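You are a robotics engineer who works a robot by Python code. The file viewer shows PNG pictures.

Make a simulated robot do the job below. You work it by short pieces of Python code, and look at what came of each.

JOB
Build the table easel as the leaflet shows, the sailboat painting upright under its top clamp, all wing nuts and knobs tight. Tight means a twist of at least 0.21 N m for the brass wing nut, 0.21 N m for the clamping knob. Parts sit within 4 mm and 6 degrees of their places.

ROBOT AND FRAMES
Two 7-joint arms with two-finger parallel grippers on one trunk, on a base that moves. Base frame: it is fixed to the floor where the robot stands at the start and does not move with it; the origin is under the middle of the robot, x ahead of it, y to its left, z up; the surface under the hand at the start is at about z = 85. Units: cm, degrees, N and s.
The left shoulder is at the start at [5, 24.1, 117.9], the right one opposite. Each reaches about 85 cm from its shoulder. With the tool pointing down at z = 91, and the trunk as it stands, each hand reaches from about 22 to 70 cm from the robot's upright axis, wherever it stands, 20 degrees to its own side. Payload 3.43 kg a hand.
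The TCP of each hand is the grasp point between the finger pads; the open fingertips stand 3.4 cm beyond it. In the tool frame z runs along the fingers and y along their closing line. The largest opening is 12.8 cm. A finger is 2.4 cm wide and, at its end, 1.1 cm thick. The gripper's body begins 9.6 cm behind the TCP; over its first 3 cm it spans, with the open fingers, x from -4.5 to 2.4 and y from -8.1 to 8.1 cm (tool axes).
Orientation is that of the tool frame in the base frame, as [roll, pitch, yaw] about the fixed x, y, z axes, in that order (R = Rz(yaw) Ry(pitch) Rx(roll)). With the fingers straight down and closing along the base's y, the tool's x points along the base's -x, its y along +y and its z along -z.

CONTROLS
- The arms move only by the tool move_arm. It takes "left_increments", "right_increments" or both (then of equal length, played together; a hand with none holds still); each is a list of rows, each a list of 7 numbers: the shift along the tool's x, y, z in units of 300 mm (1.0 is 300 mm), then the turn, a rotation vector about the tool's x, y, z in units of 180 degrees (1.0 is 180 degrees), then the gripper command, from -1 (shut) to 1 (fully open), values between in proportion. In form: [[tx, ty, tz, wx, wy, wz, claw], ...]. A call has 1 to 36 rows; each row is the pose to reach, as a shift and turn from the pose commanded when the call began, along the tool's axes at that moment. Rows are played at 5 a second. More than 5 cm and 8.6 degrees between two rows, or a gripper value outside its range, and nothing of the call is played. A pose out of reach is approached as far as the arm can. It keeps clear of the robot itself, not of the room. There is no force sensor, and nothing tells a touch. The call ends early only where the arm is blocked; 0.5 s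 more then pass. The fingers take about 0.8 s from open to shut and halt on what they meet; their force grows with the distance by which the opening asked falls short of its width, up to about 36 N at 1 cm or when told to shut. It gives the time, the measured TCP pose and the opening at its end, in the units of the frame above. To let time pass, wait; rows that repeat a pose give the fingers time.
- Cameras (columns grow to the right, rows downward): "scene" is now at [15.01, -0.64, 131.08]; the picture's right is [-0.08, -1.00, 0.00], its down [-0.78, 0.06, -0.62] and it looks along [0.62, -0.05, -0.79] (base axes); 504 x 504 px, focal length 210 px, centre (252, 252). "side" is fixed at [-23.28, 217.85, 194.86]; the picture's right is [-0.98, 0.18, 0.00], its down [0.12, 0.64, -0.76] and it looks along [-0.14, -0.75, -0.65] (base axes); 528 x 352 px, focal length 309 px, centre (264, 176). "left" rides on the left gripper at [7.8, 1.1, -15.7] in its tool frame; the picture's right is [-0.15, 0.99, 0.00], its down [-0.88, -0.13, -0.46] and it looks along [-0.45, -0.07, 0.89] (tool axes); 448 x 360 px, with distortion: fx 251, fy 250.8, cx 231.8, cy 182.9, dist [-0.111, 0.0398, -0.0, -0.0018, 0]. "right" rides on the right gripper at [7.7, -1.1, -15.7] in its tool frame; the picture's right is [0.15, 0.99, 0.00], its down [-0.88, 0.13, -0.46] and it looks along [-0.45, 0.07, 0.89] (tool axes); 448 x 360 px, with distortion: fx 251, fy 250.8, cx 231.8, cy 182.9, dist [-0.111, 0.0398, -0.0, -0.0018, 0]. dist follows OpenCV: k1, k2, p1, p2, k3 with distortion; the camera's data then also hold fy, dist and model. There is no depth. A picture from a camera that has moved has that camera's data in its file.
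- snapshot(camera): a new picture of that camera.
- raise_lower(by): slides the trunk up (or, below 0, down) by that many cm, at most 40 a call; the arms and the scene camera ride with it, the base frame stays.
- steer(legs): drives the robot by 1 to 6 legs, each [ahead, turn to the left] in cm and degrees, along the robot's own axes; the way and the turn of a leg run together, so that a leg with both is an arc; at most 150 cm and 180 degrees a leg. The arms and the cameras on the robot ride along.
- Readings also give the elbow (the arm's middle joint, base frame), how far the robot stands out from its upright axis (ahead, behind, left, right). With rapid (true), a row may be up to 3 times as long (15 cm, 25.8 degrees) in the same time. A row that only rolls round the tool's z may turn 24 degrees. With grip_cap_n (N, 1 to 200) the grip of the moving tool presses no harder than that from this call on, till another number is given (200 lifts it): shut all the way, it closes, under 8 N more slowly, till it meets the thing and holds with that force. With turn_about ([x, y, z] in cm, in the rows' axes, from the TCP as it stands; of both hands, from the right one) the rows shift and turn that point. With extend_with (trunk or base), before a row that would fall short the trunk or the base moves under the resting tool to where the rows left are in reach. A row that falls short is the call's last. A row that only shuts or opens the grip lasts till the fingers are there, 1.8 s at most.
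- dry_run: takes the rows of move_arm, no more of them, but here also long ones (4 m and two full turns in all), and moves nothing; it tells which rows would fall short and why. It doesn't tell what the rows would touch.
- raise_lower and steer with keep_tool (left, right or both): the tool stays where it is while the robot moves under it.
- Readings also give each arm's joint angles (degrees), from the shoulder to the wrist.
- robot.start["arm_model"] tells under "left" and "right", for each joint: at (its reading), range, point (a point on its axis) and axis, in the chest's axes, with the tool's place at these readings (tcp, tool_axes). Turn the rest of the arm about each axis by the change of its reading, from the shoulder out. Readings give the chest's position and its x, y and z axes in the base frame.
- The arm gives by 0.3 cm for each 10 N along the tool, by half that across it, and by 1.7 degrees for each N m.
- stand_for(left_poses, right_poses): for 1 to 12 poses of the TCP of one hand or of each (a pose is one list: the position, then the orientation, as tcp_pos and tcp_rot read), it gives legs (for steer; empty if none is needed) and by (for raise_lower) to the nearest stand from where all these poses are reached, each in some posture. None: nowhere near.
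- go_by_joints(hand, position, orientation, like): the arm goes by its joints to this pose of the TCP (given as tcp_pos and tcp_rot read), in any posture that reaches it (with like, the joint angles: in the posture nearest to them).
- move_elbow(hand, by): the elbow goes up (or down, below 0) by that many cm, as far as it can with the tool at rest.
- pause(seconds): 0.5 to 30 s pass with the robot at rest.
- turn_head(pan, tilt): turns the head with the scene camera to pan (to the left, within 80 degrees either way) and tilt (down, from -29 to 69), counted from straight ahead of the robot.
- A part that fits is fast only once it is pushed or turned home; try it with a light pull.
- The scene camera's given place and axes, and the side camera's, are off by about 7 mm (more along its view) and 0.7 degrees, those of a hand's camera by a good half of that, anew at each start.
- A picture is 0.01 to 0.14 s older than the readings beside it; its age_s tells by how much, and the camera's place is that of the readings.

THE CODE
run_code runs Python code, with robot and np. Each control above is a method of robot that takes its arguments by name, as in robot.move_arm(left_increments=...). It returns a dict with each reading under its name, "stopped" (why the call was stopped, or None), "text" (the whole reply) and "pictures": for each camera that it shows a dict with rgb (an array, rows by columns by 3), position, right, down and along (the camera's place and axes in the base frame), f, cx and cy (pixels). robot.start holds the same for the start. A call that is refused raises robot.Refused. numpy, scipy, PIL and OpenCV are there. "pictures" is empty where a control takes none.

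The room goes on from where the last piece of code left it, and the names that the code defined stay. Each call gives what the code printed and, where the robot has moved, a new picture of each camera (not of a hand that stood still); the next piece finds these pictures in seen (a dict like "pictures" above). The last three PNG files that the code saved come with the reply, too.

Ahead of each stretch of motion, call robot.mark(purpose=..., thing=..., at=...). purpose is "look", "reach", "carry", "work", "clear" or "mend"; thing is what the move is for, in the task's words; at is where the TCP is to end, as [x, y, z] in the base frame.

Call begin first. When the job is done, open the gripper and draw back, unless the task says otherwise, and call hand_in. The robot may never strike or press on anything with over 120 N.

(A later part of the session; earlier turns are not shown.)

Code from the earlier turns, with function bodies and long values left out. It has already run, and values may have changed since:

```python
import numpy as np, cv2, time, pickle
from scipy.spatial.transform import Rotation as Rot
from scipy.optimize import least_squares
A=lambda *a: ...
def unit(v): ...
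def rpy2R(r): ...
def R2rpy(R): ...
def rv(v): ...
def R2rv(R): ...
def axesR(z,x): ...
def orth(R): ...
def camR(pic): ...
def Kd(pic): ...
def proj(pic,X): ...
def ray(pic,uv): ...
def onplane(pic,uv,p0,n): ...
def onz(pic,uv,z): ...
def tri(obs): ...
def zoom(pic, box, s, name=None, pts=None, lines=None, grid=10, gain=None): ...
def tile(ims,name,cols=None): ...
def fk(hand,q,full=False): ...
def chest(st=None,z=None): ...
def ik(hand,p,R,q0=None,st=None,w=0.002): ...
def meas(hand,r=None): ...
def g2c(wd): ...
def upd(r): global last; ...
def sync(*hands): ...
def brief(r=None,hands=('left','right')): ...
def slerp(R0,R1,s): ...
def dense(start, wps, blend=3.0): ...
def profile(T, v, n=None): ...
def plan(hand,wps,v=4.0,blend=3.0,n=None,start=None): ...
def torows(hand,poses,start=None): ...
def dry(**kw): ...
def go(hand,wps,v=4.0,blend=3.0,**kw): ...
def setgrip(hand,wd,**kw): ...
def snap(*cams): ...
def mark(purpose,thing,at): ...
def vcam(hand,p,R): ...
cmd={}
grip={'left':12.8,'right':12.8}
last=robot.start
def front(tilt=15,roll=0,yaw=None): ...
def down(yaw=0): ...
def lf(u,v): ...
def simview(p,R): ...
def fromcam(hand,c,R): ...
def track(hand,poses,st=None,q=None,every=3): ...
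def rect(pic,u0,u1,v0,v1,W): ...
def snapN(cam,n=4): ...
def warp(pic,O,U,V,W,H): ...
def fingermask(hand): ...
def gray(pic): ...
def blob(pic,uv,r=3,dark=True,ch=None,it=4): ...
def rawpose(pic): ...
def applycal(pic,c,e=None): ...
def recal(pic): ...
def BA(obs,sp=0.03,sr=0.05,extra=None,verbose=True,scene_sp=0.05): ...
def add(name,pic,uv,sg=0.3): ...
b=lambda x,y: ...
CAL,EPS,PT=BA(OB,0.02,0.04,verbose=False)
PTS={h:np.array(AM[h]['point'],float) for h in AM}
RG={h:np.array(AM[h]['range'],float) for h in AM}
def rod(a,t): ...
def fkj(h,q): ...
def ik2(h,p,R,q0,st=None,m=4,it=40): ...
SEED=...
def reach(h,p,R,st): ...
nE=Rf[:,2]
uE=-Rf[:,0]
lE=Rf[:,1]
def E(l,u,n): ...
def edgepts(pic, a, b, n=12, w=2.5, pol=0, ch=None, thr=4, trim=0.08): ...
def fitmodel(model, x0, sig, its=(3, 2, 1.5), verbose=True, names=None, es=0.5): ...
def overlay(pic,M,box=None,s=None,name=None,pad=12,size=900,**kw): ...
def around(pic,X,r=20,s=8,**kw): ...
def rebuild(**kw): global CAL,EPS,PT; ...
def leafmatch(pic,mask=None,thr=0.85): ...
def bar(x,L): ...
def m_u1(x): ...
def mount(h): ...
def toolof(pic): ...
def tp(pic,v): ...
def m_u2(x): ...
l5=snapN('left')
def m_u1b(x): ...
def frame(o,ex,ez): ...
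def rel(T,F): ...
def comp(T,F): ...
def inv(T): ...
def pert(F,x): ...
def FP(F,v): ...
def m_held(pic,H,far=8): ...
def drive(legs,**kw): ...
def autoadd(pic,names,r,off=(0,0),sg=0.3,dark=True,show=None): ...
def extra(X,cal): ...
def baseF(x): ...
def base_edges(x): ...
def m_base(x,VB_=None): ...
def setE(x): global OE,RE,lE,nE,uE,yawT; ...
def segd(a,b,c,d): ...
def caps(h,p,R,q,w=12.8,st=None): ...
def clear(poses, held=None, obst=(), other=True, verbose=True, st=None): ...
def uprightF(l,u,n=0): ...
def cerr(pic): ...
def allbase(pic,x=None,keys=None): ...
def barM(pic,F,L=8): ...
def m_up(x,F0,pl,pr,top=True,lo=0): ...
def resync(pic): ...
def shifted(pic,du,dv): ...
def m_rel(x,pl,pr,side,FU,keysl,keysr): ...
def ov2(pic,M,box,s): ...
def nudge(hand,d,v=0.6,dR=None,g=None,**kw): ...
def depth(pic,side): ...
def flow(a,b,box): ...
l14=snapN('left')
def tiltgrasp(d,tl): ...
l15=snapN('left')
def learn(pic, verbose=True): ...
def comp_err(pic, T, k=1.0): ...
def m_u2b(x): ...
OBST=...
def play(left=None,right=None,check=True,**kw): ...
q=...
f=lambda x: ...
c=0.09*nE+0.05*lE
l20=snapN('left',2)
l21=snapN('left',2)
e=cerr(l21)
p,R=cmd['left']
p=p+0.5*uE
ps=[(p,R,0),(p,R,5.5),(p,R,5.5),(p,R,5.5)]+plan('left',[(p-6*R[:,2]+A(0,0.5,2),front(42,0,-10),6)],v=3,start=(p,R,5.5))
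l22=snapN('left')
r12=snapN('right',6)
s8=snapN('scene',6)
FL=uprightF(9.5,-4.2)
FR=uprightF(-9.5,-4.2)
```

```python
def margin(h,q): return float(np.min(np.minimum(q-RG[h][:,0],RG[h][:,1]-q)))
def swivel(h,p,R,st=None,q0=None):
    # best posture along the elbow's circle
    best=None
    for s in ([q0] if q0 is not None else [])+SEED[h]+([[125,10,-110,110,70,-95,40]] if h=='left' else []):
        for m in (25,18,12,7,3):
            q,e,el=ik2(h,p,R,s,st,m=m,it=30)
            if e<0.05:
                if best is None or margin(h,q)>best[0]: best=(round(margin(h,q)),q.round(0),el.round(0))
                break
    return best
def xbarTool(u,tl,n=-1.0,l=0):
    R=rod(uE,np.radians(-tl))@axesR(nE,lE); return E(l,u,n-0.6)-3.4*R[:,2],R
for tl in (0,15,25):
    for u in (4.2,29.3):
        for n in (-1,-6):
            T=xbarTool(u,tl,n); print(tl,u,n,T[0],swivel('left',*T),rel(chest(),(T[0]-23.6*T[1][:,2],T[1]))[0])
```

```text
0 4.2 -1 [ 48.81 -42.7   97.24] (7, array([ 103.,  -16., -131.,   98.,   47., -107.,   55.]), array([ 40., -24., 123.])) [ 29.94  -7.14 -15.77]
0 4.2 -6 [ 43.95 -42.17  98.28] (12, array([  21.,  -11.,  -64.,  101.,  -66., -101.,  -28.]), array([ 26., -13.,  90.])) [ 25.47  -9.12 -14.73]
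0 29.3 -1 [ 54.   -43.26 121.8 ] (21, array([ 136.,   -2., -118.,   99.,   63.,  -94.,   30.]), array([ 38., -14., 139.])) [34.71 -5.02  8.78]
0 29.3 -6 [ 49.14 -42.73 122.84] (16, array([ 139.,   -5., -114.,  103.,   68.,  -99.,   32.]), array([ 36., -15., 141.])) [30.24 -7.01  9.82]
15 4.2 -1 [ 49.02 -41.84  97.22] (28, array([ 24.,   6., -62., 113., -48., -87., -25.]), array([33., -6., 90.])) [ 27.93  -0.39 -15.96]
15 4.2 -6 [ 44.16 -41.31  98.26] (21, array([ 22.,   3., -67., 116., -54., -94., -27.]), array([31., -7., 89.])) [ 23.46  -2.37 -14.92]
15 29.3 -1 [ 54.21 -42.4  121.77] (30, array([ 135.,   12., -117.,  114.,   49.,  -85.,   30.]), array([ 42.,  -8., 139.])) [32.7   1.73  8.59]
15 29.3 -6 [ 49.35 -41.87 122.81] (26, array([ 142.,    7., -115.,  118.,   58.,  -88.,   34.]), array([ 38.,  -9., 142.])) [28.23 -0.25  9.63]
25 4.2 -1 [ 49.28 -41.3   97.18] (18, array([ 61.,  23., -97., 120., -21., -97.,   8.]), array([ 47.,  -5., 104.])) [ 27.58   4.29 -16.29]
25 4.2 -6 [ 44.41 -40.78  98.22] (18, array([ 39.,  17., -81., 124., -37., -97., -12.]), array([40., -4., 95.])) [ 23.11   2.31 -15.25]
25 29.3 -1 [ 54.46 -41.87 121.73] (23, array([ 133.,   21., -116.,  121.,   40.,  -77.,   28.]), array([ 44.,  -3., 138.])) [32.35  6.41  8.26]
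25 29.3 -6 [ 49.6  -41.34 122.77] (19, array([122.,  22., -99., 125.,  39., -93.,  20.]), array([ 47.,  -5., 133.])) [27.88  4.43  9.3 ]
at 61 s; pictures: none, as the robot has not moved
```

```python
OBST=[('uprR',E(-9.5,0,0),E(-9.5,32,0),1.5),('uprL',E(9.5,0,0),E(9.5,32,0),1.5)]+[('leaf',lf(u,0),lf(u,1),1) for u in (0,.25,.5,.75,1)]
def safe(poses,held=None,obst=None,mind=1.0,ignore=(),q4=140):
    w=clear(poses,held,OBST if obst is None else obst)
    bad=[(k,v) for k,v in w.items() if v[0]<mind and not any(i in k for i in ignore)]
    for h,ps in poses.items():
        q=A(last[h+'_joint angles'])
        for i,(p_,R_,g_) in enumerate(ps):
            q,e,el=ik2(h,p_,R_,q,m=2)
            if e>0.15 or q[3]>q4: bad.append((h,i,e,q.round(0))); break
    if bad: raise RuntimeError(str(bad))
def barpose(h1,h2):
    a,b_=PT[h1],PT[h2]; d=unit((b_-a)*A(1,1,0)); return (a+b_)/2,d,np.degrees(np.arctan2(d[1],d[0])),np.linalg.norm(b_-a)
cA,dA,yA,LA=barpose('xAH1','xAH2'); print(cA,yA,LA,barpose('xBH1','xBH2'),barpose('mastH1','mastH2'))
ZT=85.5
RA=front(75,0,yA); tip=A(cA[0],cA[1],ZT+0.2+0.3); gA=tip-3.4*RA[:,2]
ps=plan('left',[(A(50,-20,105),front(55,0,-12)),(A(58,2,102),front(68,0,-10)),(gA+A(-1,0,6.5),RA,6)],v=4.6,blend=12)
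safe({'left':ps})
mark('reach','lower crossbar',gA)
play(left=ps)
l23=snapN('left'); s9=snapN('scene',6); learn(l23)
zoom(l23,(100,0,400,270),4,'a.png',grid=20)
zoom(s9,(100,40,300,300),4,'b.png',grid=20)
```

```text
[65.64 27.03 86.58] -5.658168926276221 19.012771983556323 (array([60.05, 39.54, 86.6 ]), array([ 1.  , -0.09, -0.  ]), np.float64(-5.2758371351231315), np.float64(19.02666470686097)) (array([62.92, 45.7 , 86.36]), array([ 0.99, -0.17, -0.  ]), np.float64(-9.793282465022275), np.float64(24.9975105112185))
rows 16 ik {'left': 0.01} closest [((4.3, 1), ('left', 'finger', 'uprL')), ((6.8, 15), ('left', 'finger', 'table')), ((11.8, 0), ('left', 'fore', 'head')), ((11.8, 0), ('left', 'wrist', 'head')), ((12.6, 0), ('left', 'fore', 'chest')), ((12.6, 0), ('left', 'wrist', 'chest'))]
   left q end [ 121.  111. -106.   86.   78.  -87.    0.] min [ 115.   24. -107.   86.   67.  -99.    0.] max [ 122.  112. -104.  142.   78.  -87.  123.]
Traceback (most recent call last):
  File "code51", line 18, in <module>
    safe({'left':ps})
    ~~~~^^^^^^^^^^^^^
  File "code51", line 11, in safe
    if bad: raise RuntimeError(str(bad))
            ^^^^^^^^^^^^^^^^^^^^^^^^^^^^
RuntimeError: [('left', 3, 0.01, array([ 119.,   56., -105.,  141.,   74.,  -91.,  102.]))]
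at 61 s; pictures: none, as the robot has not moved
```

```python
ps=plan('left',[(A(51,-23,104.5),front(62,0,-12)),(A(60,-3,101),front(74,0,-10)),(gA+A(-1,0,6.5),RA,6)],v=4.6,blend=12)
safe({'left':ps})
mark('reach','lower crossbar',gA)
play(left=ps)
l23=snapN('left'); s9=snapN('scene',6); learn(l23)
zoom(l23,(100,0,400,270),4,'a.png',grid=20)
zoom(s9,(100,40,300,300),4,'b.png',grid=20)
```

```text
rows 16 ik {'left': 0.01} closest [((3.5, 1), ('left', 'finger', 'uprL')), ((6.8, 15), ('left', 'finger', 'table')), ((10.3, 3), ('left', 'body', 'uprL')), ((12.2, 0), ('left', 'fore', 'head')), ((12.2, 0), ('left', 'wrist', 'head')), ((13.3, 0), ('left', 'fore', 'chest'))]
   left q end [ 117.  111. -104.   86.   80.  -86.    1.] min [ 115.   25. -106.   86.   68.  -98.    1.] max [ 117.  111. -102.  131.   82.  -86.  122.]
t 65.1 stopped None base [3.75, -19.25, -30.0] chest z 117.89
  left [63.59 27.24 95.67] [-179.6, 14.9, 174.5] w 5.91 q [115.2, 110.6, -102.8, 86.0, 80.9, -85.4, 0.0] err(tool) [0.21 0.1  0.06] [ 0.36  0.1  -0.15]
shots [('left', 51)]
shots [('scene', 52)]
learn [-0.03  0.03 -0.02 -0.02  0.05  0.01] err now [-0.03  0.16  0.01] [0.32 0.15 0.03]
at 65 s; pictures: scene, left, side, a.png, b.png
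```

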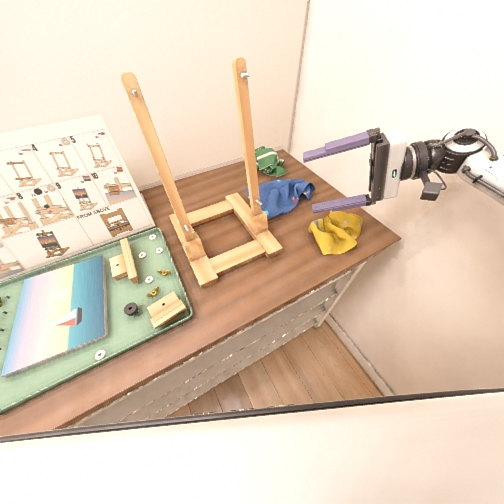

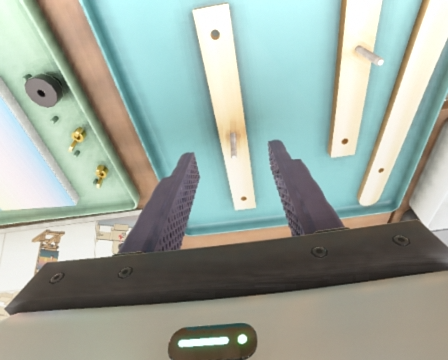

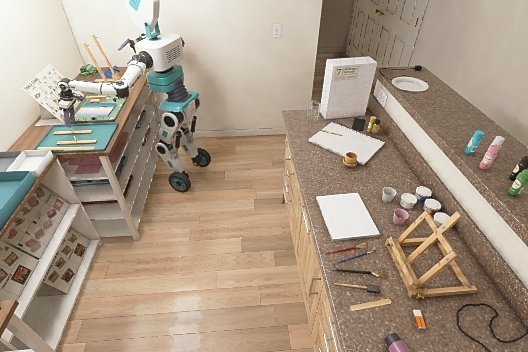

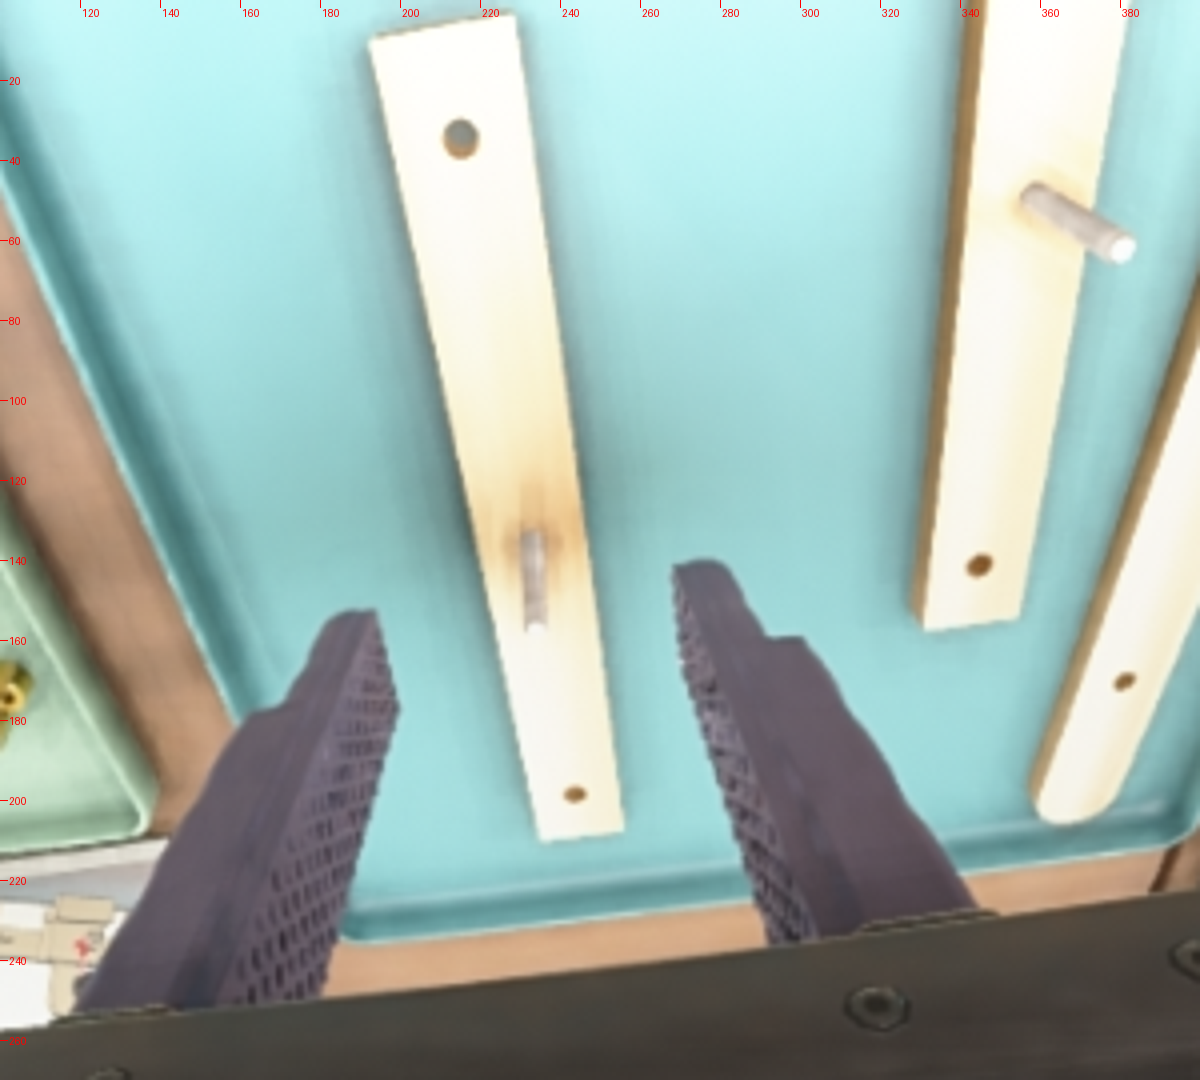

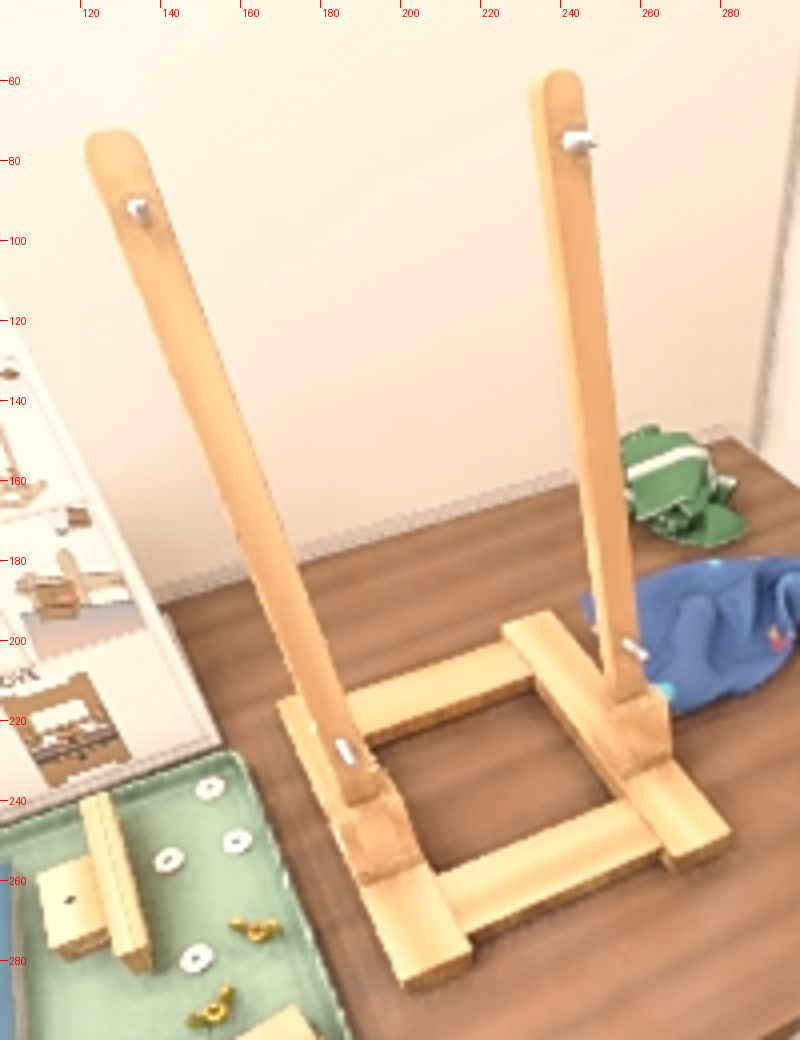

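```python
def circ(pic,c,ex,ey,r,a0=0,a1=360,n=12,**o):
    out=[]
    for a in np.radians(np.linspace(a0,a1,n,endpoint=(a1-a0)<360)):
        rad=np.cos(a)*ex+np.sin(a)*ey; t=-np.sin(a)*ex+np.cos(a)*ey
        out.append(('e',pic,c+r*rad-0.02*t,c+r*rad+0.02*t,dict(n=1,trim=.5,**o)))
    return out
EX,EY,EZ=np.eye(3)
def m_xA(x):
    o,d,s=bar(x,0); w=x[4]/2; L=x[5]/2; M=[]
    M+=[('e',l23,o+w*s-L*d,o+w*s+L*d),('e',l23,o-w*s-L*d,o-w*s+L*d),('e',l23,o+w*s+L*d,o-w*s+L*d,dict(n=4,trim=.2)),('e',l23,o+w*s-L*d,o-w*s-L*d,dict(n=4,trim=.2))]
    M+=[('e',l5,o+w*s+2*d,o+w*s+L*d),('e',l5,o+w*s+L*d,o-w*s+L*d,dict(n=4,trim=.2)),('e',l5,o-w*s+3*d,o-w*s+L*d,dict(w=1.5)),('e',l5,o-w*s+3*d-x[7]*EZ,o-w*s+L*d-x[7]*EZ,dict(w=1.5))]
    M+=circ(l23,o-x[8]*d,EX,EY,x[6])+circ(l23,o+x[8]*d,EX,EY,x[6],n=6)+circ(l5,o+x[8]*d,EX,EY,x[6],n=8)+circ(l15,o-x[8]*d,EX,EY,x[6],n=8)
    return M
xA=fitmodel(m_xA,[*cA,yA,2.7,22.8,.32,1.1,9.5],[.3,.3,.3,1,.3,1,.1,.3,.1],names=['x','y','z','yaw','w','L','r','t','half'],its=(3,2,1.5))
tile([overlay(l23,m_xA(xA),size=900),overlay(l5,m_xA(xA),size=900)],'a.png')
o,d,s_=bar(xA,0)
RA=front(75,0,xA[3]); tip=A(o[0],o[1],ZT+0.2+0.3); gA=tip-3.4*RA[:,2]
T=comp_err(l23,(gA,RA),0.7)
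ps=plan('left',[(T[0]+A(0,0,2.5),T[1],4.4),(T[0],T[1],4.4)],v=2.2,blend=2)
play(left=ps+[(T[0],T[1],0)])
l24=snapN('left'); print(cerr(l24))
zoom(l24,(150,0,320,250),4,'b.png')
```

```text
fit x=65.68(0.02) y=27.06(0.01) z=86.54(0.04) yaw=-5.73(0.07) w=2.80(0.02) L=23.11(0.05) r=0.37(0.01) t=1.11(0.09) half=9.53(0.02)
  res 51e:0.2 51e:0.0 51e:0.1 51e:-0.0 15e:-0.1 15e:-0.2 15e:0.0 15e:0.0 51e:0.0 51e:0.0 51e:0.1 51e:-0.1 51e:-0.1 51e:-0.2 51e:-0.1 51e:0.0 51e:0.2 51e:0.2 51e:0.1 51e:-0.0 51e:-0.1 51e:-0.0 51e:0.2 51e:0.2 51e:0.4 51e:0.1 15e:-0.0 15e:-0.1 15e:-0.2 15e:-0.0 15e:-0.1 15e:-0.2 15e:-0.1 15e:-0.1 37e:-0.1 37e:0.6 37e:0.7 37e:0.5 37e:0.3 37e:-0.2 37e:-0.7 37e:-0.7
t 67.4 stopped None base [3.76, -19.24, -30.0] chest z 117.87
  left [64.61 26.82 89.1 ] [179.7, 15.0, 174.4] w 2.68 q [115.4, 109.6, -115.6, 83.8, 81.6, -72.6, 0.8] err(tool) [ 0.23 -0.23  0.12] [-0.11  0.1  -0.1 ]
shots [('left', 53)]
(array([-0.15, -0.1 , -0.1 ]), array([0.08, 0.21, 0.15]))
at 67 s; pictures: scene, left, side, a.png, b.png
```

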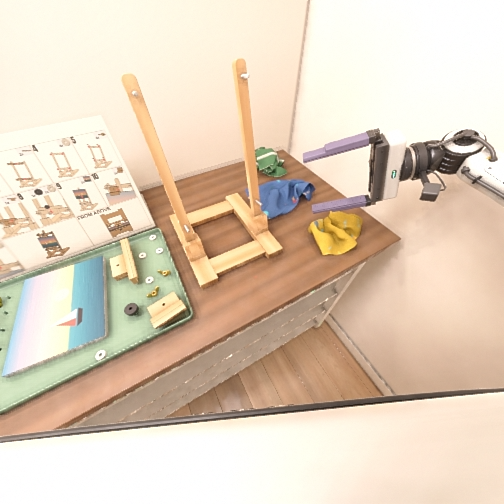

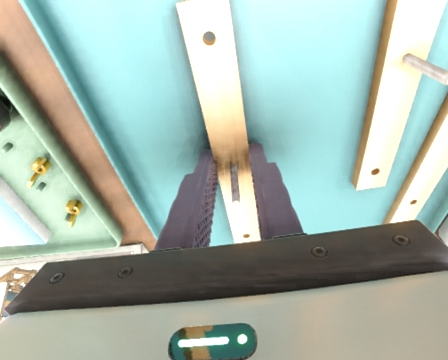

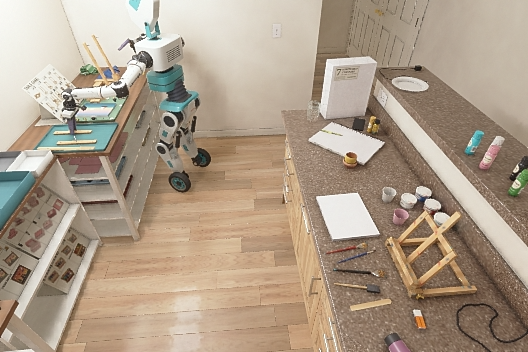

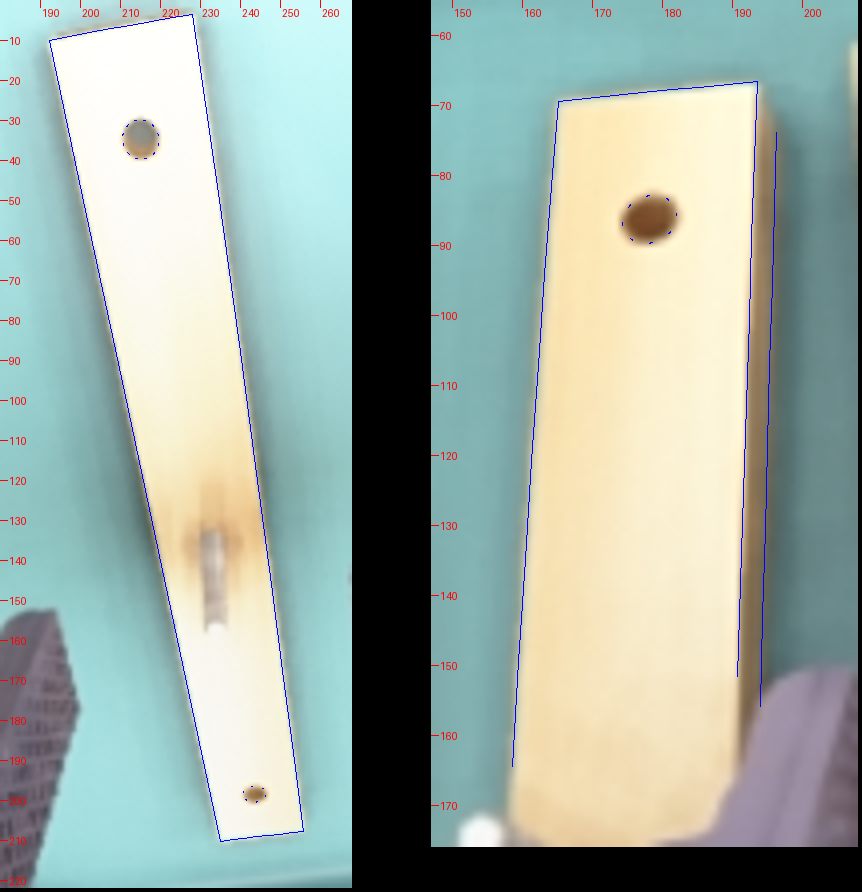

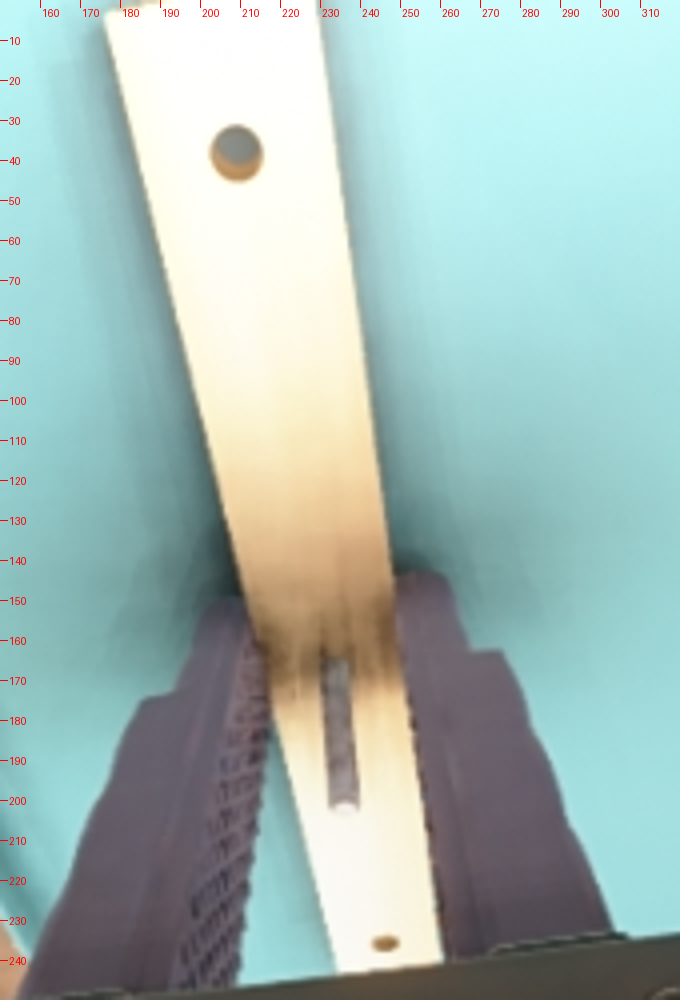

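```python
def m_xheld(pic,H,half=9.52,w=1.39,r=0.37,far=True):
    F=comp(toolof(pic),H); ex,ey=F[1][:,0],F[1][:,1]
    M=[('e',pic,FP(F,(10.5,s*w,0)),FP(F,(1.5,s*w,0))) for s in(-1,1)]+circ(pic,FP(F,(half,0,0)),ex,ey,r)
    if far: M+=[('p',pic,FP(F,(-half,0,0)),blob(pic,proj(pic,FP(F,(-half,0,0))),4),0.25)]
    return M
HX=rel(toolof(l24),frame(xA[:3],-d,(0,0,-1))); print(HX[0],R2rv(HX[1]))
x=fitmodel(lambda x:m_xheld(l24,pert(HX,x)),np.zeros(6),[.3,.3,.04,.1,.15,1],its=(4,2,1.5)); HX=pert(HX,x); print(HX[0],R2rv(HX[1]))
# studs
ims=[]
for side in (9.5,-9.5):
    for pic in (l22,l14,r12,s9):
        X=[E(side,4.25,-0.75),E(side,4.25,-3.15)]
        uv=proj(pic,X)
        if (uv>0).all() and uv[:,0].max()<448: ims.append(around(pic,X,r=15,s=11))
tile(ims,'a.png',4)
```

```text
[-0.28  0.22  2.8 ] [ 0.16 14.89 -0.11]
fit 0=0.02(0.01) 1=-0.23(0.02) 2=-0.11(0.00) 3=0.00(0.10) 4=0.08(0.17) 5=0.10(0.15)
  res 53e:-0.2 53e:0.2 53e:0.2 53e:0.2 53e:0.1 53e:0.1 53e:0.1 53e:0.2 53e:0.2 53e:0.2 53e:0.1 53e:0.3 53e:0.1 53e:0.1 53p:-0.2,0.2
[-0.29 -0.01  2.69] [ 0.18 14.97 -0.01]
at 67 s; pictures: a.png
```

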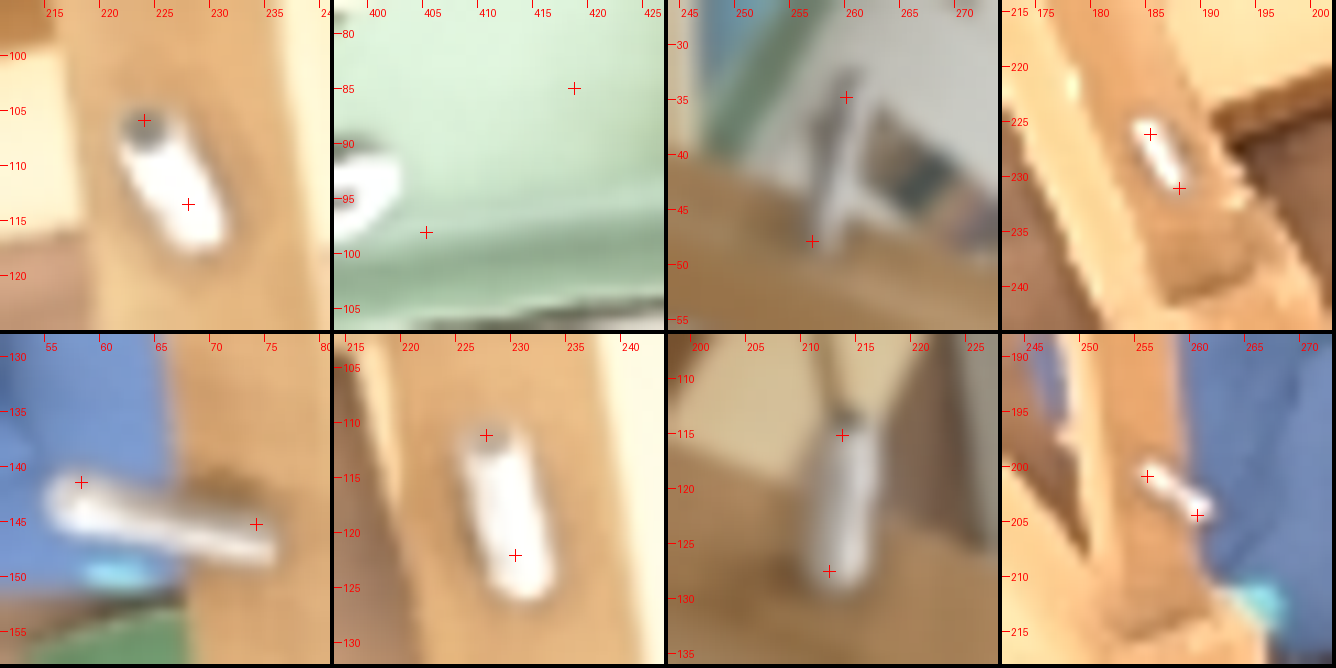

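```python
def xbarF(u,n,l=0): return E(l,u,n),axesR(nE,lE)
def studs(us=(4.4,29.4)): return [('stud',E(s,u,-.75),E(s,u,-3.4),.3) for s in(-9.5,9.5) for u in us]
BASEO=[('sock',E(s,-2,0),E(s,-4,0),2.8) for s in(-9.5,9.5)]
heldX={'left':[(FP(HX,(11,0,.55)),FP(HX,(-11,0,.55)),1.2)]}
p,R=cmd['left']; T=comp(xbarF(4.4+2.4,-5.8),inv(HX)); print(T[0])
ps=plan('left',[(p+A(0,0,5),R),(A(58,2,102),front(72,30,-15)),(A(43.5,-26,103.5),front(58,75,-35)),(T[0]-1.5*nE+1.5*uE+2*lE,slerp(T[1],front(58,75,-35),0.25)),T],v=4.2,blend=9)
safe({'left':ps},heldX,OBST+studs()+BASEO,mind=-1); print(dry(left=ps))
q=A(last['left_joint angles'])
for p_,R_,g_ in ps:
    q,e,el=ik2('left',p_,R_,q,m=1); print(e,q.round(0),el.round(0))
```

```text
[ 46.22 -41.44 100.48]
rows 25 ik {'left': 1.08} closest [((1.3, 0), ('left', 'held', 'table')), ((1.6, 24), ('left', 'held', 'stud')), ((1.9, 0), ('left', 'finger', 'table')), ((2.6, 24), ('left', 'held', 'uprL')), ((2.6, 24), ('left', 'held', 'uprR')), ((4.3, 3), ('left', 'held', 'leaf'))]
   left q end [ 104.   -5. -126.  118.   30. -111.   52.] min [ 104.   -5. -126.   84.   30. -111.    0.] max [ 118.  111. -101.  142.   83.  -76.   52.]
Traceback (most recent call last):
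  File "code55", line 8, in <module>
    safe({'left':ps},heldX,OBST+studs()+BASEO,mind=-1); print(dry(left=ps))
    ~~~~^^^^^^^^^^^^^^^^^^^^^^^^^^^^^^^^^^^^^^^^^^^^^^
  File "code51", line 11, in safe
    if bad: raise RuntimeError(str(bad))
            ^^^^^^^^^^^^^^^^^^^^^^^^^^^^
RuntimeError: [('left', 12, 0.14, array([ 117.,   81., -102.,  142.,   81.,  -86.,   15.]))]
at 67 s; pictures: none, as the robot has not moved
```

```python
src8=r'''
def ikc(h,T,q0,n=14,T0=None):
    # goal posture near q0, with as much margin as there is
    for m in (14,9,5,2.5):
        q,e,el=ik2(h,T[0],T[1],q0,m=m,it=80)
        if e<0.05: return q
    raise RuntimeError('no ik %s %s %s'%(T[0],e,q))
def fkw(h,q):
    c,Rc=chest(); p,R,_,_=fkj(h,q); return c+Rc@p,Rc@R
def jarc(h,T0,T1,q0=None,q1=None,g0=None,g1=None,n=4,lift=0,push=None):
    qa=ikc(h,T0,last[h+'_joint angles'] if q0 is None else q0); qb=ikc(h,T1,qa if q1 is None else q1); W=[]
    for s in np.linspace(0,1,n+2):
        p,R=fkw(h,qa+(qb-qa)*s); b=np.sin(np.pi*s)
        if s==0: p,R=T0[:2]
        if s==1: p,R=T1[:2]
        W.append((p+A(0,0,lift*b)+(0 if push is None else A(push)*b),R,None if g1 is None else (g1 if g0 is None else g0+(g1-g0)*s)))
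    return W,qb
def trace(h,ps,ev=2):
    q=A(last[h+'_joint angles'])
    for i,(p_,R_,g_) in enumerate(ps):
        q,e,el=ik2(h,p_,R_,q,m=2)
        if i%ev==0 or i==len(ps)-1: print('  ',i,p_.round(0),e,q.round(0),el.round(0))
'''
open('lib8.py','w').write(src8); exec(src8)
Tpre=(T[0]-2*nE+2*uE+1*lE,T[1])
W_,qb=jarc('left',(p+A(0,0,7),R),Tpre,q1=[110,-5,-126,118,35,-105,52],push=(-2,0,0))
ps=plan('left',W_+[T],v=4.2,blend=5); trace('left',ps)
safe({'left':ps},heldX,OBST+studs()+BASEO,mind=-1); print(dry(left=ps))
```

```text
0 [65. 27. 91.] 0.0 [ 116.  109. -112.   84.   81.  -76.    0.] [ 29.  29. 113.]
   2 [65. 25. 97.] 0.0 [ 116.  107. -104.   87.   79.  -86.    3.] [ 30.  29. 114.]
   4 [68. 18. 99.] 0.01 [ 115.   98. -105.   94.   75.  -88.   10.] [ 34.  27. 116.]
   6 [ 70.  11. 102.] 0.01 [ 114.   87. -105.   97.   72.  -91.   15.] [ 39.  24. 119.]
   8 [ 70.   3. 103.] 0.01 [ 113.   76. -106.  103.   67.  -94.   22.] [ 43.  20. 121.]
   10 [ 70.  -5. 105.] 0.0 [ 112.   64. -107.  106.   64.  -98.   27.] [ 46.  15. 123.]
   12 [ 68. -12. 106.] 0.0 [ 111.   52. -108.  110.   59. -101.   33.] [ 48.  10. 125.]
   14 [ 65. -20. 107.] 0.0 [ 110.   40. -109.  112.   55. -105.   38.] [ 50.   3. 126.]
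   16 [ 61. -27. 106.] 0.0 [ 109.   28. -111.  115.   49. -108.   42.] [ 50.  -3. 126.]
   18 [ 56. -33. 106.] 0.0 [ 107.   16. -114.  118.   43. -112.   45.] [ 49.  -9. 126.]
   20 [ 50. -37. 104.] 0.0 [ 107.    4. -119.  121.   38. -113.   50.] [ 46. -15. 126.]
   22 [ 45. -41. 102.] 0.0 [ 106.   -5. -124.  120.   33. -112.   53.] [ 44. -20. 125.]
   23 [ 46. -41. 100.] 0.0 [ 105.   -6. -126.  118.   32. -110.   54.] [ 44. -20. 125.]
rows 24 ik {'left': 0.01} closest [((-1.9, 19), ('left', 'held', 'uprL')), ((-1.7, 18), ('left', 'finger', 'uprL')), ((-0.5, 7), ('left', 'held', 'leaf')), ((1.3, 0), ('left', 'held', 'table')), ((1.3, 20), ('left', 'held', 'uprR')), ((1.6, 23), ('left', 'held', 'stud'))]
   left q end [ 105.   -6. -126.  118.   32. -110.   54.] min [ 105.   -6. -126.   84.   32. -113.    0.] max [ 116.  109. -104.  122.   81.  -76.   54.]
Traceback (most recent call last):
  File "code56", line 29, in <module>
    safe({'left':ps},heldX,OBST+studs()+BASEO,mind=-1); print(dry(left=ps))
    ~~~~^^^^^^^^^^^^^^^^^^^^^^^^^^^^^^^^^^^^^^^^^^^^^^
  File "code51", line 11, in safe
    if bad: raise RuntimeError(str(bad))
            ^^^^^^^^^^^^^^^^^^^^^^^^^^^^
RuntimeError: [(('left', 'finger', 'uprL'), (-1.7, 18)), (('left', 'held', 'uprL'), (-1.9, 19))]
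at 67 s; pictures: none, as the robot has not moved
```

```python
src9=r'''
from scipy.special import comb
def bez(Pc,s): 
    n=len(Pc)-1; B=np.stack([comb(n,k)*s**k*(1-s)**(n-k) for k in range(n+1)],1); return B@np.asarray(Pc)
def handpts(h,w,held):
    cy=1.1 if h=='left' else -1.1; Q=[]
    for s in(-1,1):
        for z,r in((2.4,1.3),(0,1.4),(-3,1.5),(-6,1.6),(-9,1.7)): Q.append((0,s*(w/2+.6),z,r))
        for y in(2,5): Q.append((-1,s*y,-13,4.0))
        Q.append((8,cy+s*2,-17,2.6))
    Q+=[(0,0,-18,4.8),(0,0,-23.6,5.5)]
    for a,b,r in held or []:
        n=int(np.linalg.norm(A(b)-A(a))/1.8)+2
        Q+=[(*(A(a)+(A(b)-A(a))*t),r) for t in np.linspace(0,1,n)]
    return np.array(Q,float)
def route(h,T1,d0=(0,0,0),d1=(0,0,0),held=None,obst=None,g1=None,flip=False,gap=3.5,zmin=89.5,T0=None,g0=None,v=4.2,other=True,w=None,q6max=98,dmin=27.5):
    # a smooth path from T0 (leaving along d0) to T1 (arriving from T1 + d1)
    T0=T0 or cmd[h]; g0=grip[h] if g0 is None else g0; g1=g0 if g1 is None else g1; obst=list(OBST if obst is None else obst)
    c,Rc=chest(); sh=c+Rc@PTS[h][1]
    obst+=[('trunk',c+Rc@A(0,-7,z),c+Rc@A(0,7,z),11) for z in(-30,-15,0)]+[('head',c+Rc@A(8,0,20),c+Rc@A(12,0,28),10)]
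    if other:
        o='right' if h=='left' else 'left'; obst+=caps(o,*cmd[o],A(last[o+'_joint angles']),max(grip[o],1))
    Oa=np.array([o[1] for o in obst],float); Ob=np.array([o[2] for o in obst],float); Or=np.array([o[3] for o in obst],float); Ov=Ob-Oa; Ol=np.maximum((Ov**2).sum(1),1e-9)
    Q=handpts(h,w if w is not None else max(g0,g1,1),held); wg=R2rv(T0[1].T@T1[1])
    if flip: wg=wg*(1-360/np.linalg.norm(wg))
    a,b=T0[0]+A(d0),T1[0]+A(d1)
    def curve(x,s):
        p=bez([T0[0],a,a+(b-a)/3+x[:3],a+(b-a)*2/3+x[3:6],b,T1[0]],s)
        wv=bez([np.zeros(3),np.zeros(3),wg/3+x[6:9]*3,wg*2/3+x[9:12]*3,wg,wg],s)
        return p,T0[1]@Rot.from_rotvec(np.radians(wv)).as_matrix()
    s=np.linspace(0,1,33)
    def meas_(x):
        p,R=curve(x,s); X=p[:,None]+np.einsum('sij,qj->sqi',R,Q[:,:3])
        t=np.clip(((X[:,:,None]-Oa)*Ov).sum(-1)/Ol,0,1); D=np.linalg.norm(X[:,:,None]-Oa-t[...,None]*Ov,axis=-1)-Or-Q[:,3][None,:,None]
        Z=X[...,2]-Q[:,3]; wr=p-23.6*R[:,:,2]; dv=wr-sh; dist=np.linalg.norm(dv,axis=1); ax=dv/dist[:,None]
        al=np.arccos(np.clip((dist**2+29.5**2-31**2)/(2*dist*29.5),-1,1))
        out=Rc@A(0,1 if h=='left' else -1,0); best=np.full(len(s),180.)
        for k in (0.0,0.5,1.0,2.0):
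            e=out+A(0,0,k)+Rc@A(0.3,0,0); e=e-(ax@e)[:,None]*ax; e/=np.linalg.norm(e,axis=1)[:,None]
            fa=ax*np.cos(al)[:,None]-e*np.sin(al)[:,None]; best=np.minimum(best,np.degrees(np.arccos(np.clip((fa*R[:,:,2]).sum(1),-1,1))))
        return D.min(1),Z.min(1),dist,best,(X[...,1]+0.09*X[...,0]+89.5-Q[:,3]).min(1),p
    def relax(val,lim,p,slope=0.45):
        d0_=np.linalg.norm(p-p[0],axis=1); d1_=np.linalg.norm(p-p[-1],axis=1)
        if val.ndim==2: d0_=d0_[:,None]; d1_=d1_[:,None]
        return np.minimum(lim,np.minimum(val[0]+slope*d0_,val[-1]+slope*d1_))
    def f(x):
        D,Z,dist,q6,wall,p=meas_(x)
        pos=lambda v: np.maximum(v,0)
        return np.r_[x*0.25,3*pos(relax(D,gap,p,0.3)-D).ravel(),3*pos(relax(Z,zmin,p)-Z),3*pos(relax(dist,dmin,p,0.2)-dist),3*pos(dist-max(57,dist[0],dist[-1])),0.3*pos(q6-max(q6max,q6[0],q6[-1])),3*pos(relax(wall,4,p)-wall)]
    best=None
    for x0 in (np.zeros(12),np.r_[-12,0,5,-12,0,5,np.zeros(6)]):
        r=least_squares(f,x0,max_nfev=40)
        if best is None or r.cost<best.cost: best=r
        if best.cost<15: break
    x=best.x; ss=np.linspace(0,1,400); p,R=curve(x,ss)
    ang=np.degrees(np.linalg.norm(Rot.from_matrix(np.einsum('sji,sjk->sik',R[:-1],R[1:])).as_rotvec(),axis=1))
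    cum=np.r_[0,np.cumsum(np.maximum(np.linalg.norm(np.diff(p,axis=0),axis=1),ang*0.55)+1e-6)]
    L=profile(cum[-1],v); si=np.interp(L,cum,ss); p,R=curve(x,si)
    print('route cost %.1f'%best.cost,x.round(0))
    return [(p[i],R[i],g0+(g1-g0)*min(1,1.3*L[i]/cum[-1])) for i in range(len(si))]
'''
open('lib9.py','w').write(src9); exec(src9)
t0=time.time()
ps=route('left',T,d0=(0,0,18),d1=-10*nE+4*uE,held=heldX['left'],obst=OBST+studs()+BASEO,w=2.8,zmin=91); print(time.time()-t0); trace('left',ps)
safe({'left':ps},heldX,OBST+studs()+BASEO,mind=0); print(dry(left=ps))
```

```text
route cost 22.1 [-2. -5.  8. -7. -4. 11. -1. 13. -1. -1. 15. -0.]
2.570016860961914
   0 [65. 27. 91.] 0.0 [ 116.  109. -112.   84.   81.  -76.    1.] [ 29.  29. 113.]
   2 [64. 24. 98.] 0.01 [ 116.  108. -101.   91.   79.  -90.    4.] [ 29.  29. 114.]
   4 [ 61.  19. 103.] 0.01 [ 117.  105.  -95.  103.   78. -103.   12.] [ 31.  28. 115.]
   6 [ 58.  12. 107.] 0.01 [ 118.   98.  -91.  114.   82. -113.   21.] [ 34.  27. 117.]
   8 [ 55.   5. 110.] 0.01 [  15.  101.    9.  124.   93. -108.   32.] [ 36.  25. 124.]
   10 [ 52.  -3. 111.] 0.01 [ -4. 122.  26. 131. 105. -94.  41.] [ 36.  20. 135.]
   12 [ 48. -11. 112.] 0.01 [-14. 141.  40. 134. 110. -86.  48.] [ 36.  12. 142.]
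   14 [ 45. -18. 112.] 0.45 [ -53.  145.   84.  134.   97. -113.   63.] [ 47.   2. 133.]
   16 [ 43. -25. 111.] 5.45 [ -64.  145.   93.  140.   82. -113.   54.] [ 49.   1. 130.]
   18 [ 42. -32. 109.] 10.56 [ -64.  145.   93.  142.   73. -113.   42.] [ 49.   1. 130.]
   20 [ 42. -37. 106.] 16.29 [ -64.  145.   91.  142.   64. -113.   31.] [ 49.   1. 130.]
   22 [ 45. -41. 101.] 21.45 [ -64.  145.   83.  142.   53. -113.   26.] [ 49.   1. 129.]
   23 [ 46. -41. 100.] 21.98 [ -64.  145.   80.  142.   49. -113.   27.] [ 49.   1. 129.]
rows 24 ik {'left': 21.98} closest [((1.4, 0), ('left', 'held', 'table')), ((1.6, 23), ('left', 'held', 'stud')), ((1.9, 0), ('left', 'finger', 'table')), ((2.6, 23), ('left', 'held', 'uprL')), ((2.6, 23), ('left', 'held', 'uprR')), ((5.9, 18), ('left', 'fore', 'head'))]
   left q end [ -64.  145.   80.  142.   49. -113.   27.] min [ -64.   95. -112.   84.   49. -113.    1.] max [118. 145.  93. 142. 110. -76.  63.]
Traceback (most recent call last):
  File "code57", line 66, in <module>
    safe({'left':ps},heldX,OBST+studs()+BASEO,mind=0); print(dry(left=ps))
    ~~~~^^^^^^^^^^^^^^^^^^^^^^^^^^^^^^^^^^^^^^^^^^^^^
  File "code51", line 11, in safe
    if bad: raise RuntimeError(str(bad))
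            ^^^^^^^^^^^^^^^^^^^^^^^^^^^^
RuntimeError: [('left', 14, 0.45, array([ -53.,  145.,   84.,  134.,   97., -113.,   63.]))]
at 67 s; pictures: none, as the robot has not moved
```

```python
old=src9[src9.index("        for k in (0.0,0.5,1.0,2.0):"):src9.index("        return D.min(1)")]
new='''        lat=ax@out; kk=np.clip(0.05+(0.35-lat)*0.7,0.05,0.8)
        side=np.cross(A(0,0,1),ax)*(1 if h=='left' else -1); side/=np.linalg.norm(side,axis=1)[:,None]; up=np.cross(ax,side)*(1 if h=='left' else -1)
        e=side+kk[:,None]*up; e/=np.linalg.norm(e,axis=1)[:,None]
        fa=ax*np.cos(al)[:,None]-e*np.sin(al)[:,None]; best=np.degrees(np.arccos(np.clip((fa*R[:,:,2]).sum(1),-1,1)))
'''
src9=src9.replace(old,new).replace("q6max=98","q6max=101").replace("0.3*pos(q6-max(q6max,q6[0],q6[-1]))","0.5*pos(q6+relax(-q6,-q6max,p,0.3))")
open('lib9.py','w').write(src9); exec(src9)
ps=route('left',T,d0=(0,0,14),d1=-10*nE+4*uE,held=heldX['left'],obst=OBST+studs()+BASEO,w=2.8,zmin=91); trace('left',ps)
safe({'left':ps},heldX,OBST+studs()+BASEO,mind=0); print(dry(left=ps))
```

```text
route cost 31.4 [-3. -3.  7. -4. -4. 10.  2. 13.  2.  7. 21.  6.]
   0 [65. 27. 91.] 0.0 [ 116.  110. -112.   84.   81.  -76.    1.] [ 29.  29. 113.]
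   2 [63. 24. 97.] 0.01 [ 116.  109. -102.   93.   79.  -90.    3.] [ 29.  29. 114.]
   4 [ 60.  17. 102.] 0.0 [ 116.  106.  -96.  104.   81. -102.    8.] [ 30.  28. 115.]
   6 [ 57.  11. 105.] 0.0 [ 118.  100.  -94.  115.   85. -109.   15.] [ 33.  27. 116.]
   8 [ 54.   3. 107.] 0.06 [ 117.   90.  -91.  124.   91. -113.   23.] [ 37.  25. 119.]
   10 [ 51.  -4. 109.] 0.01 [ 124.   77.  -96.  130.   97. -112.   33.] [ 42.  21. 123.]
   12 [ 48. -12. 110.] 0.0 [ 124.   59.  -95.  134.   99. -109.   42.] [ 46.  14. 127.]
   14 [ 46. -19. 110.] 0.01 [ 123.   40.  -95.  134.   95. -106.   50.] [ 48.   5. 131.]
   16 [ 44. -27. 109.] 0.0 [ 122.   22.  -98.  133.   86. -106.   55.] [ 47.  -5. 133.]
   18 [ 43. -32. 107.] 0.0 [ 121.    8. -104.  130.   73. -107.   58.] [ 44. -12. 133.]
   20 [ 43. -37. 105.] 0.0 [ 119.   -5. -114.  126.   59. -107.   60.] [ 42. -18. 132.]
   22 [ 45. -41. 101.] 0.0 [ 115.  -13. -129.  119.   44. -105.   63.] [ 40. -22. 129.]
   23 [ 46. -41. 100.] 0.0 [ 114.  -13. -132.  118.   41. -103.   63.] [ 40. -22. 129.]
rows 24 ik {'left': 0.06} closest [((1.3, 0), ('left', 'held', 'table')), ((1.6, 23), ('left', 'held', 'stud')), ((1.9, 0), ('left', 'finger', 'table')), ((2.6, 23), ('left', 'held', 'uprL')), ((2.6, 23), ('left', 'held', 'uprR')), ((6.0, 19), ('left', 'fore', 'chest'))]
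   left q end [ 114.  -13. -132.  118.   41. -103.   63.] min [ 114.  -13. -132.   84.   41. -113.    1.] max [124. 110. -91. 134.  99. -76.  63.]
every row is in reach
at 67 s; pictures: scene, side
```

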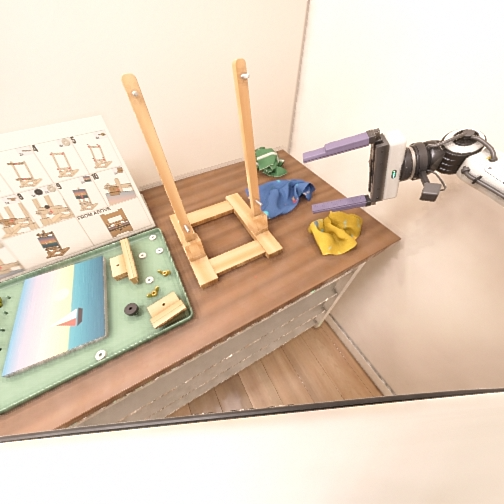

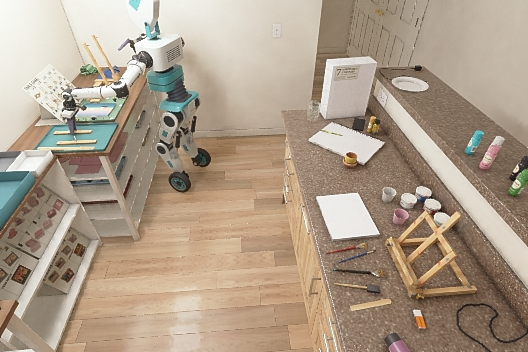

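```python
ps=route('left',T,d0=(0,0,14),d1=-10*nE+4*uE,held=heldX['left'],obst=OBST+studs()+BASEO,w=2.8,zmin=91,v=3.7,q6max=97)
safe({'left':ps},heldX,OBST+studs()+BASEO,mind=0)
mark('carry','lower crossbar',comp(xbarF(4.4,-1.85),inv(HX))[0])
play(left=ps)
l25=snapN('left',6); r13=snapN('right',6); learn(l25); print(last['left_elbow'])
tile([zoom(l25,(150,0,320,250),4),zoom(r13,(170,0,290,170),6)],'a.png')
```

```text
route cost 31.7 [-3. -5.  7. -4. -8. 11.  4. 12.  3.  8. 19.  7.]
rows 27 ik {'left': 0} closest [((1.1, 0), ('left', 'held', 'table')), ((1.6, 26), ('left', 'held', 'stud')), ((1.7, 0), ('left', 'finger', 'table')), ((2.6, 26), ('left', 'held', 'uprL')), ((2.6, 26), ('left', 'held', 'uprR')), ((5.8, 19), ('left', 'fore', 'head'))]
   left q end [ 112.  -12. -131.  118.   40. -104.   62.] min [ 112.  -12. -131.   84.   40. -110.    1.] max [121. 110. -91. 134.  98. -76.  62.]
t 73.3 stopped None base [3.75, -19.24, -30.0] chest z 117.86
  left [ 46.07 -41.65 100.5 ] [101.5, 3.4, 69.0] w 2.68 q [115.1, -14.8, -132.9, 117.4, 42.8, -101.7, 65.2] err(tool) [-0.25 -0.   -0.06] [ 0.08 -0.2  -0.32]
shots [('left', 54)]
shots [('right', 55)]
learn [-0.03 -0.03 -0.   -0.02  0.02 -0.02] err now [-0.08 -0.23 -0.05] [ 0.02 -0.06 -0.17]
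[39.23, -22.43, 129.25]
at 73 s; pictures: scene, left, side, a.png
```

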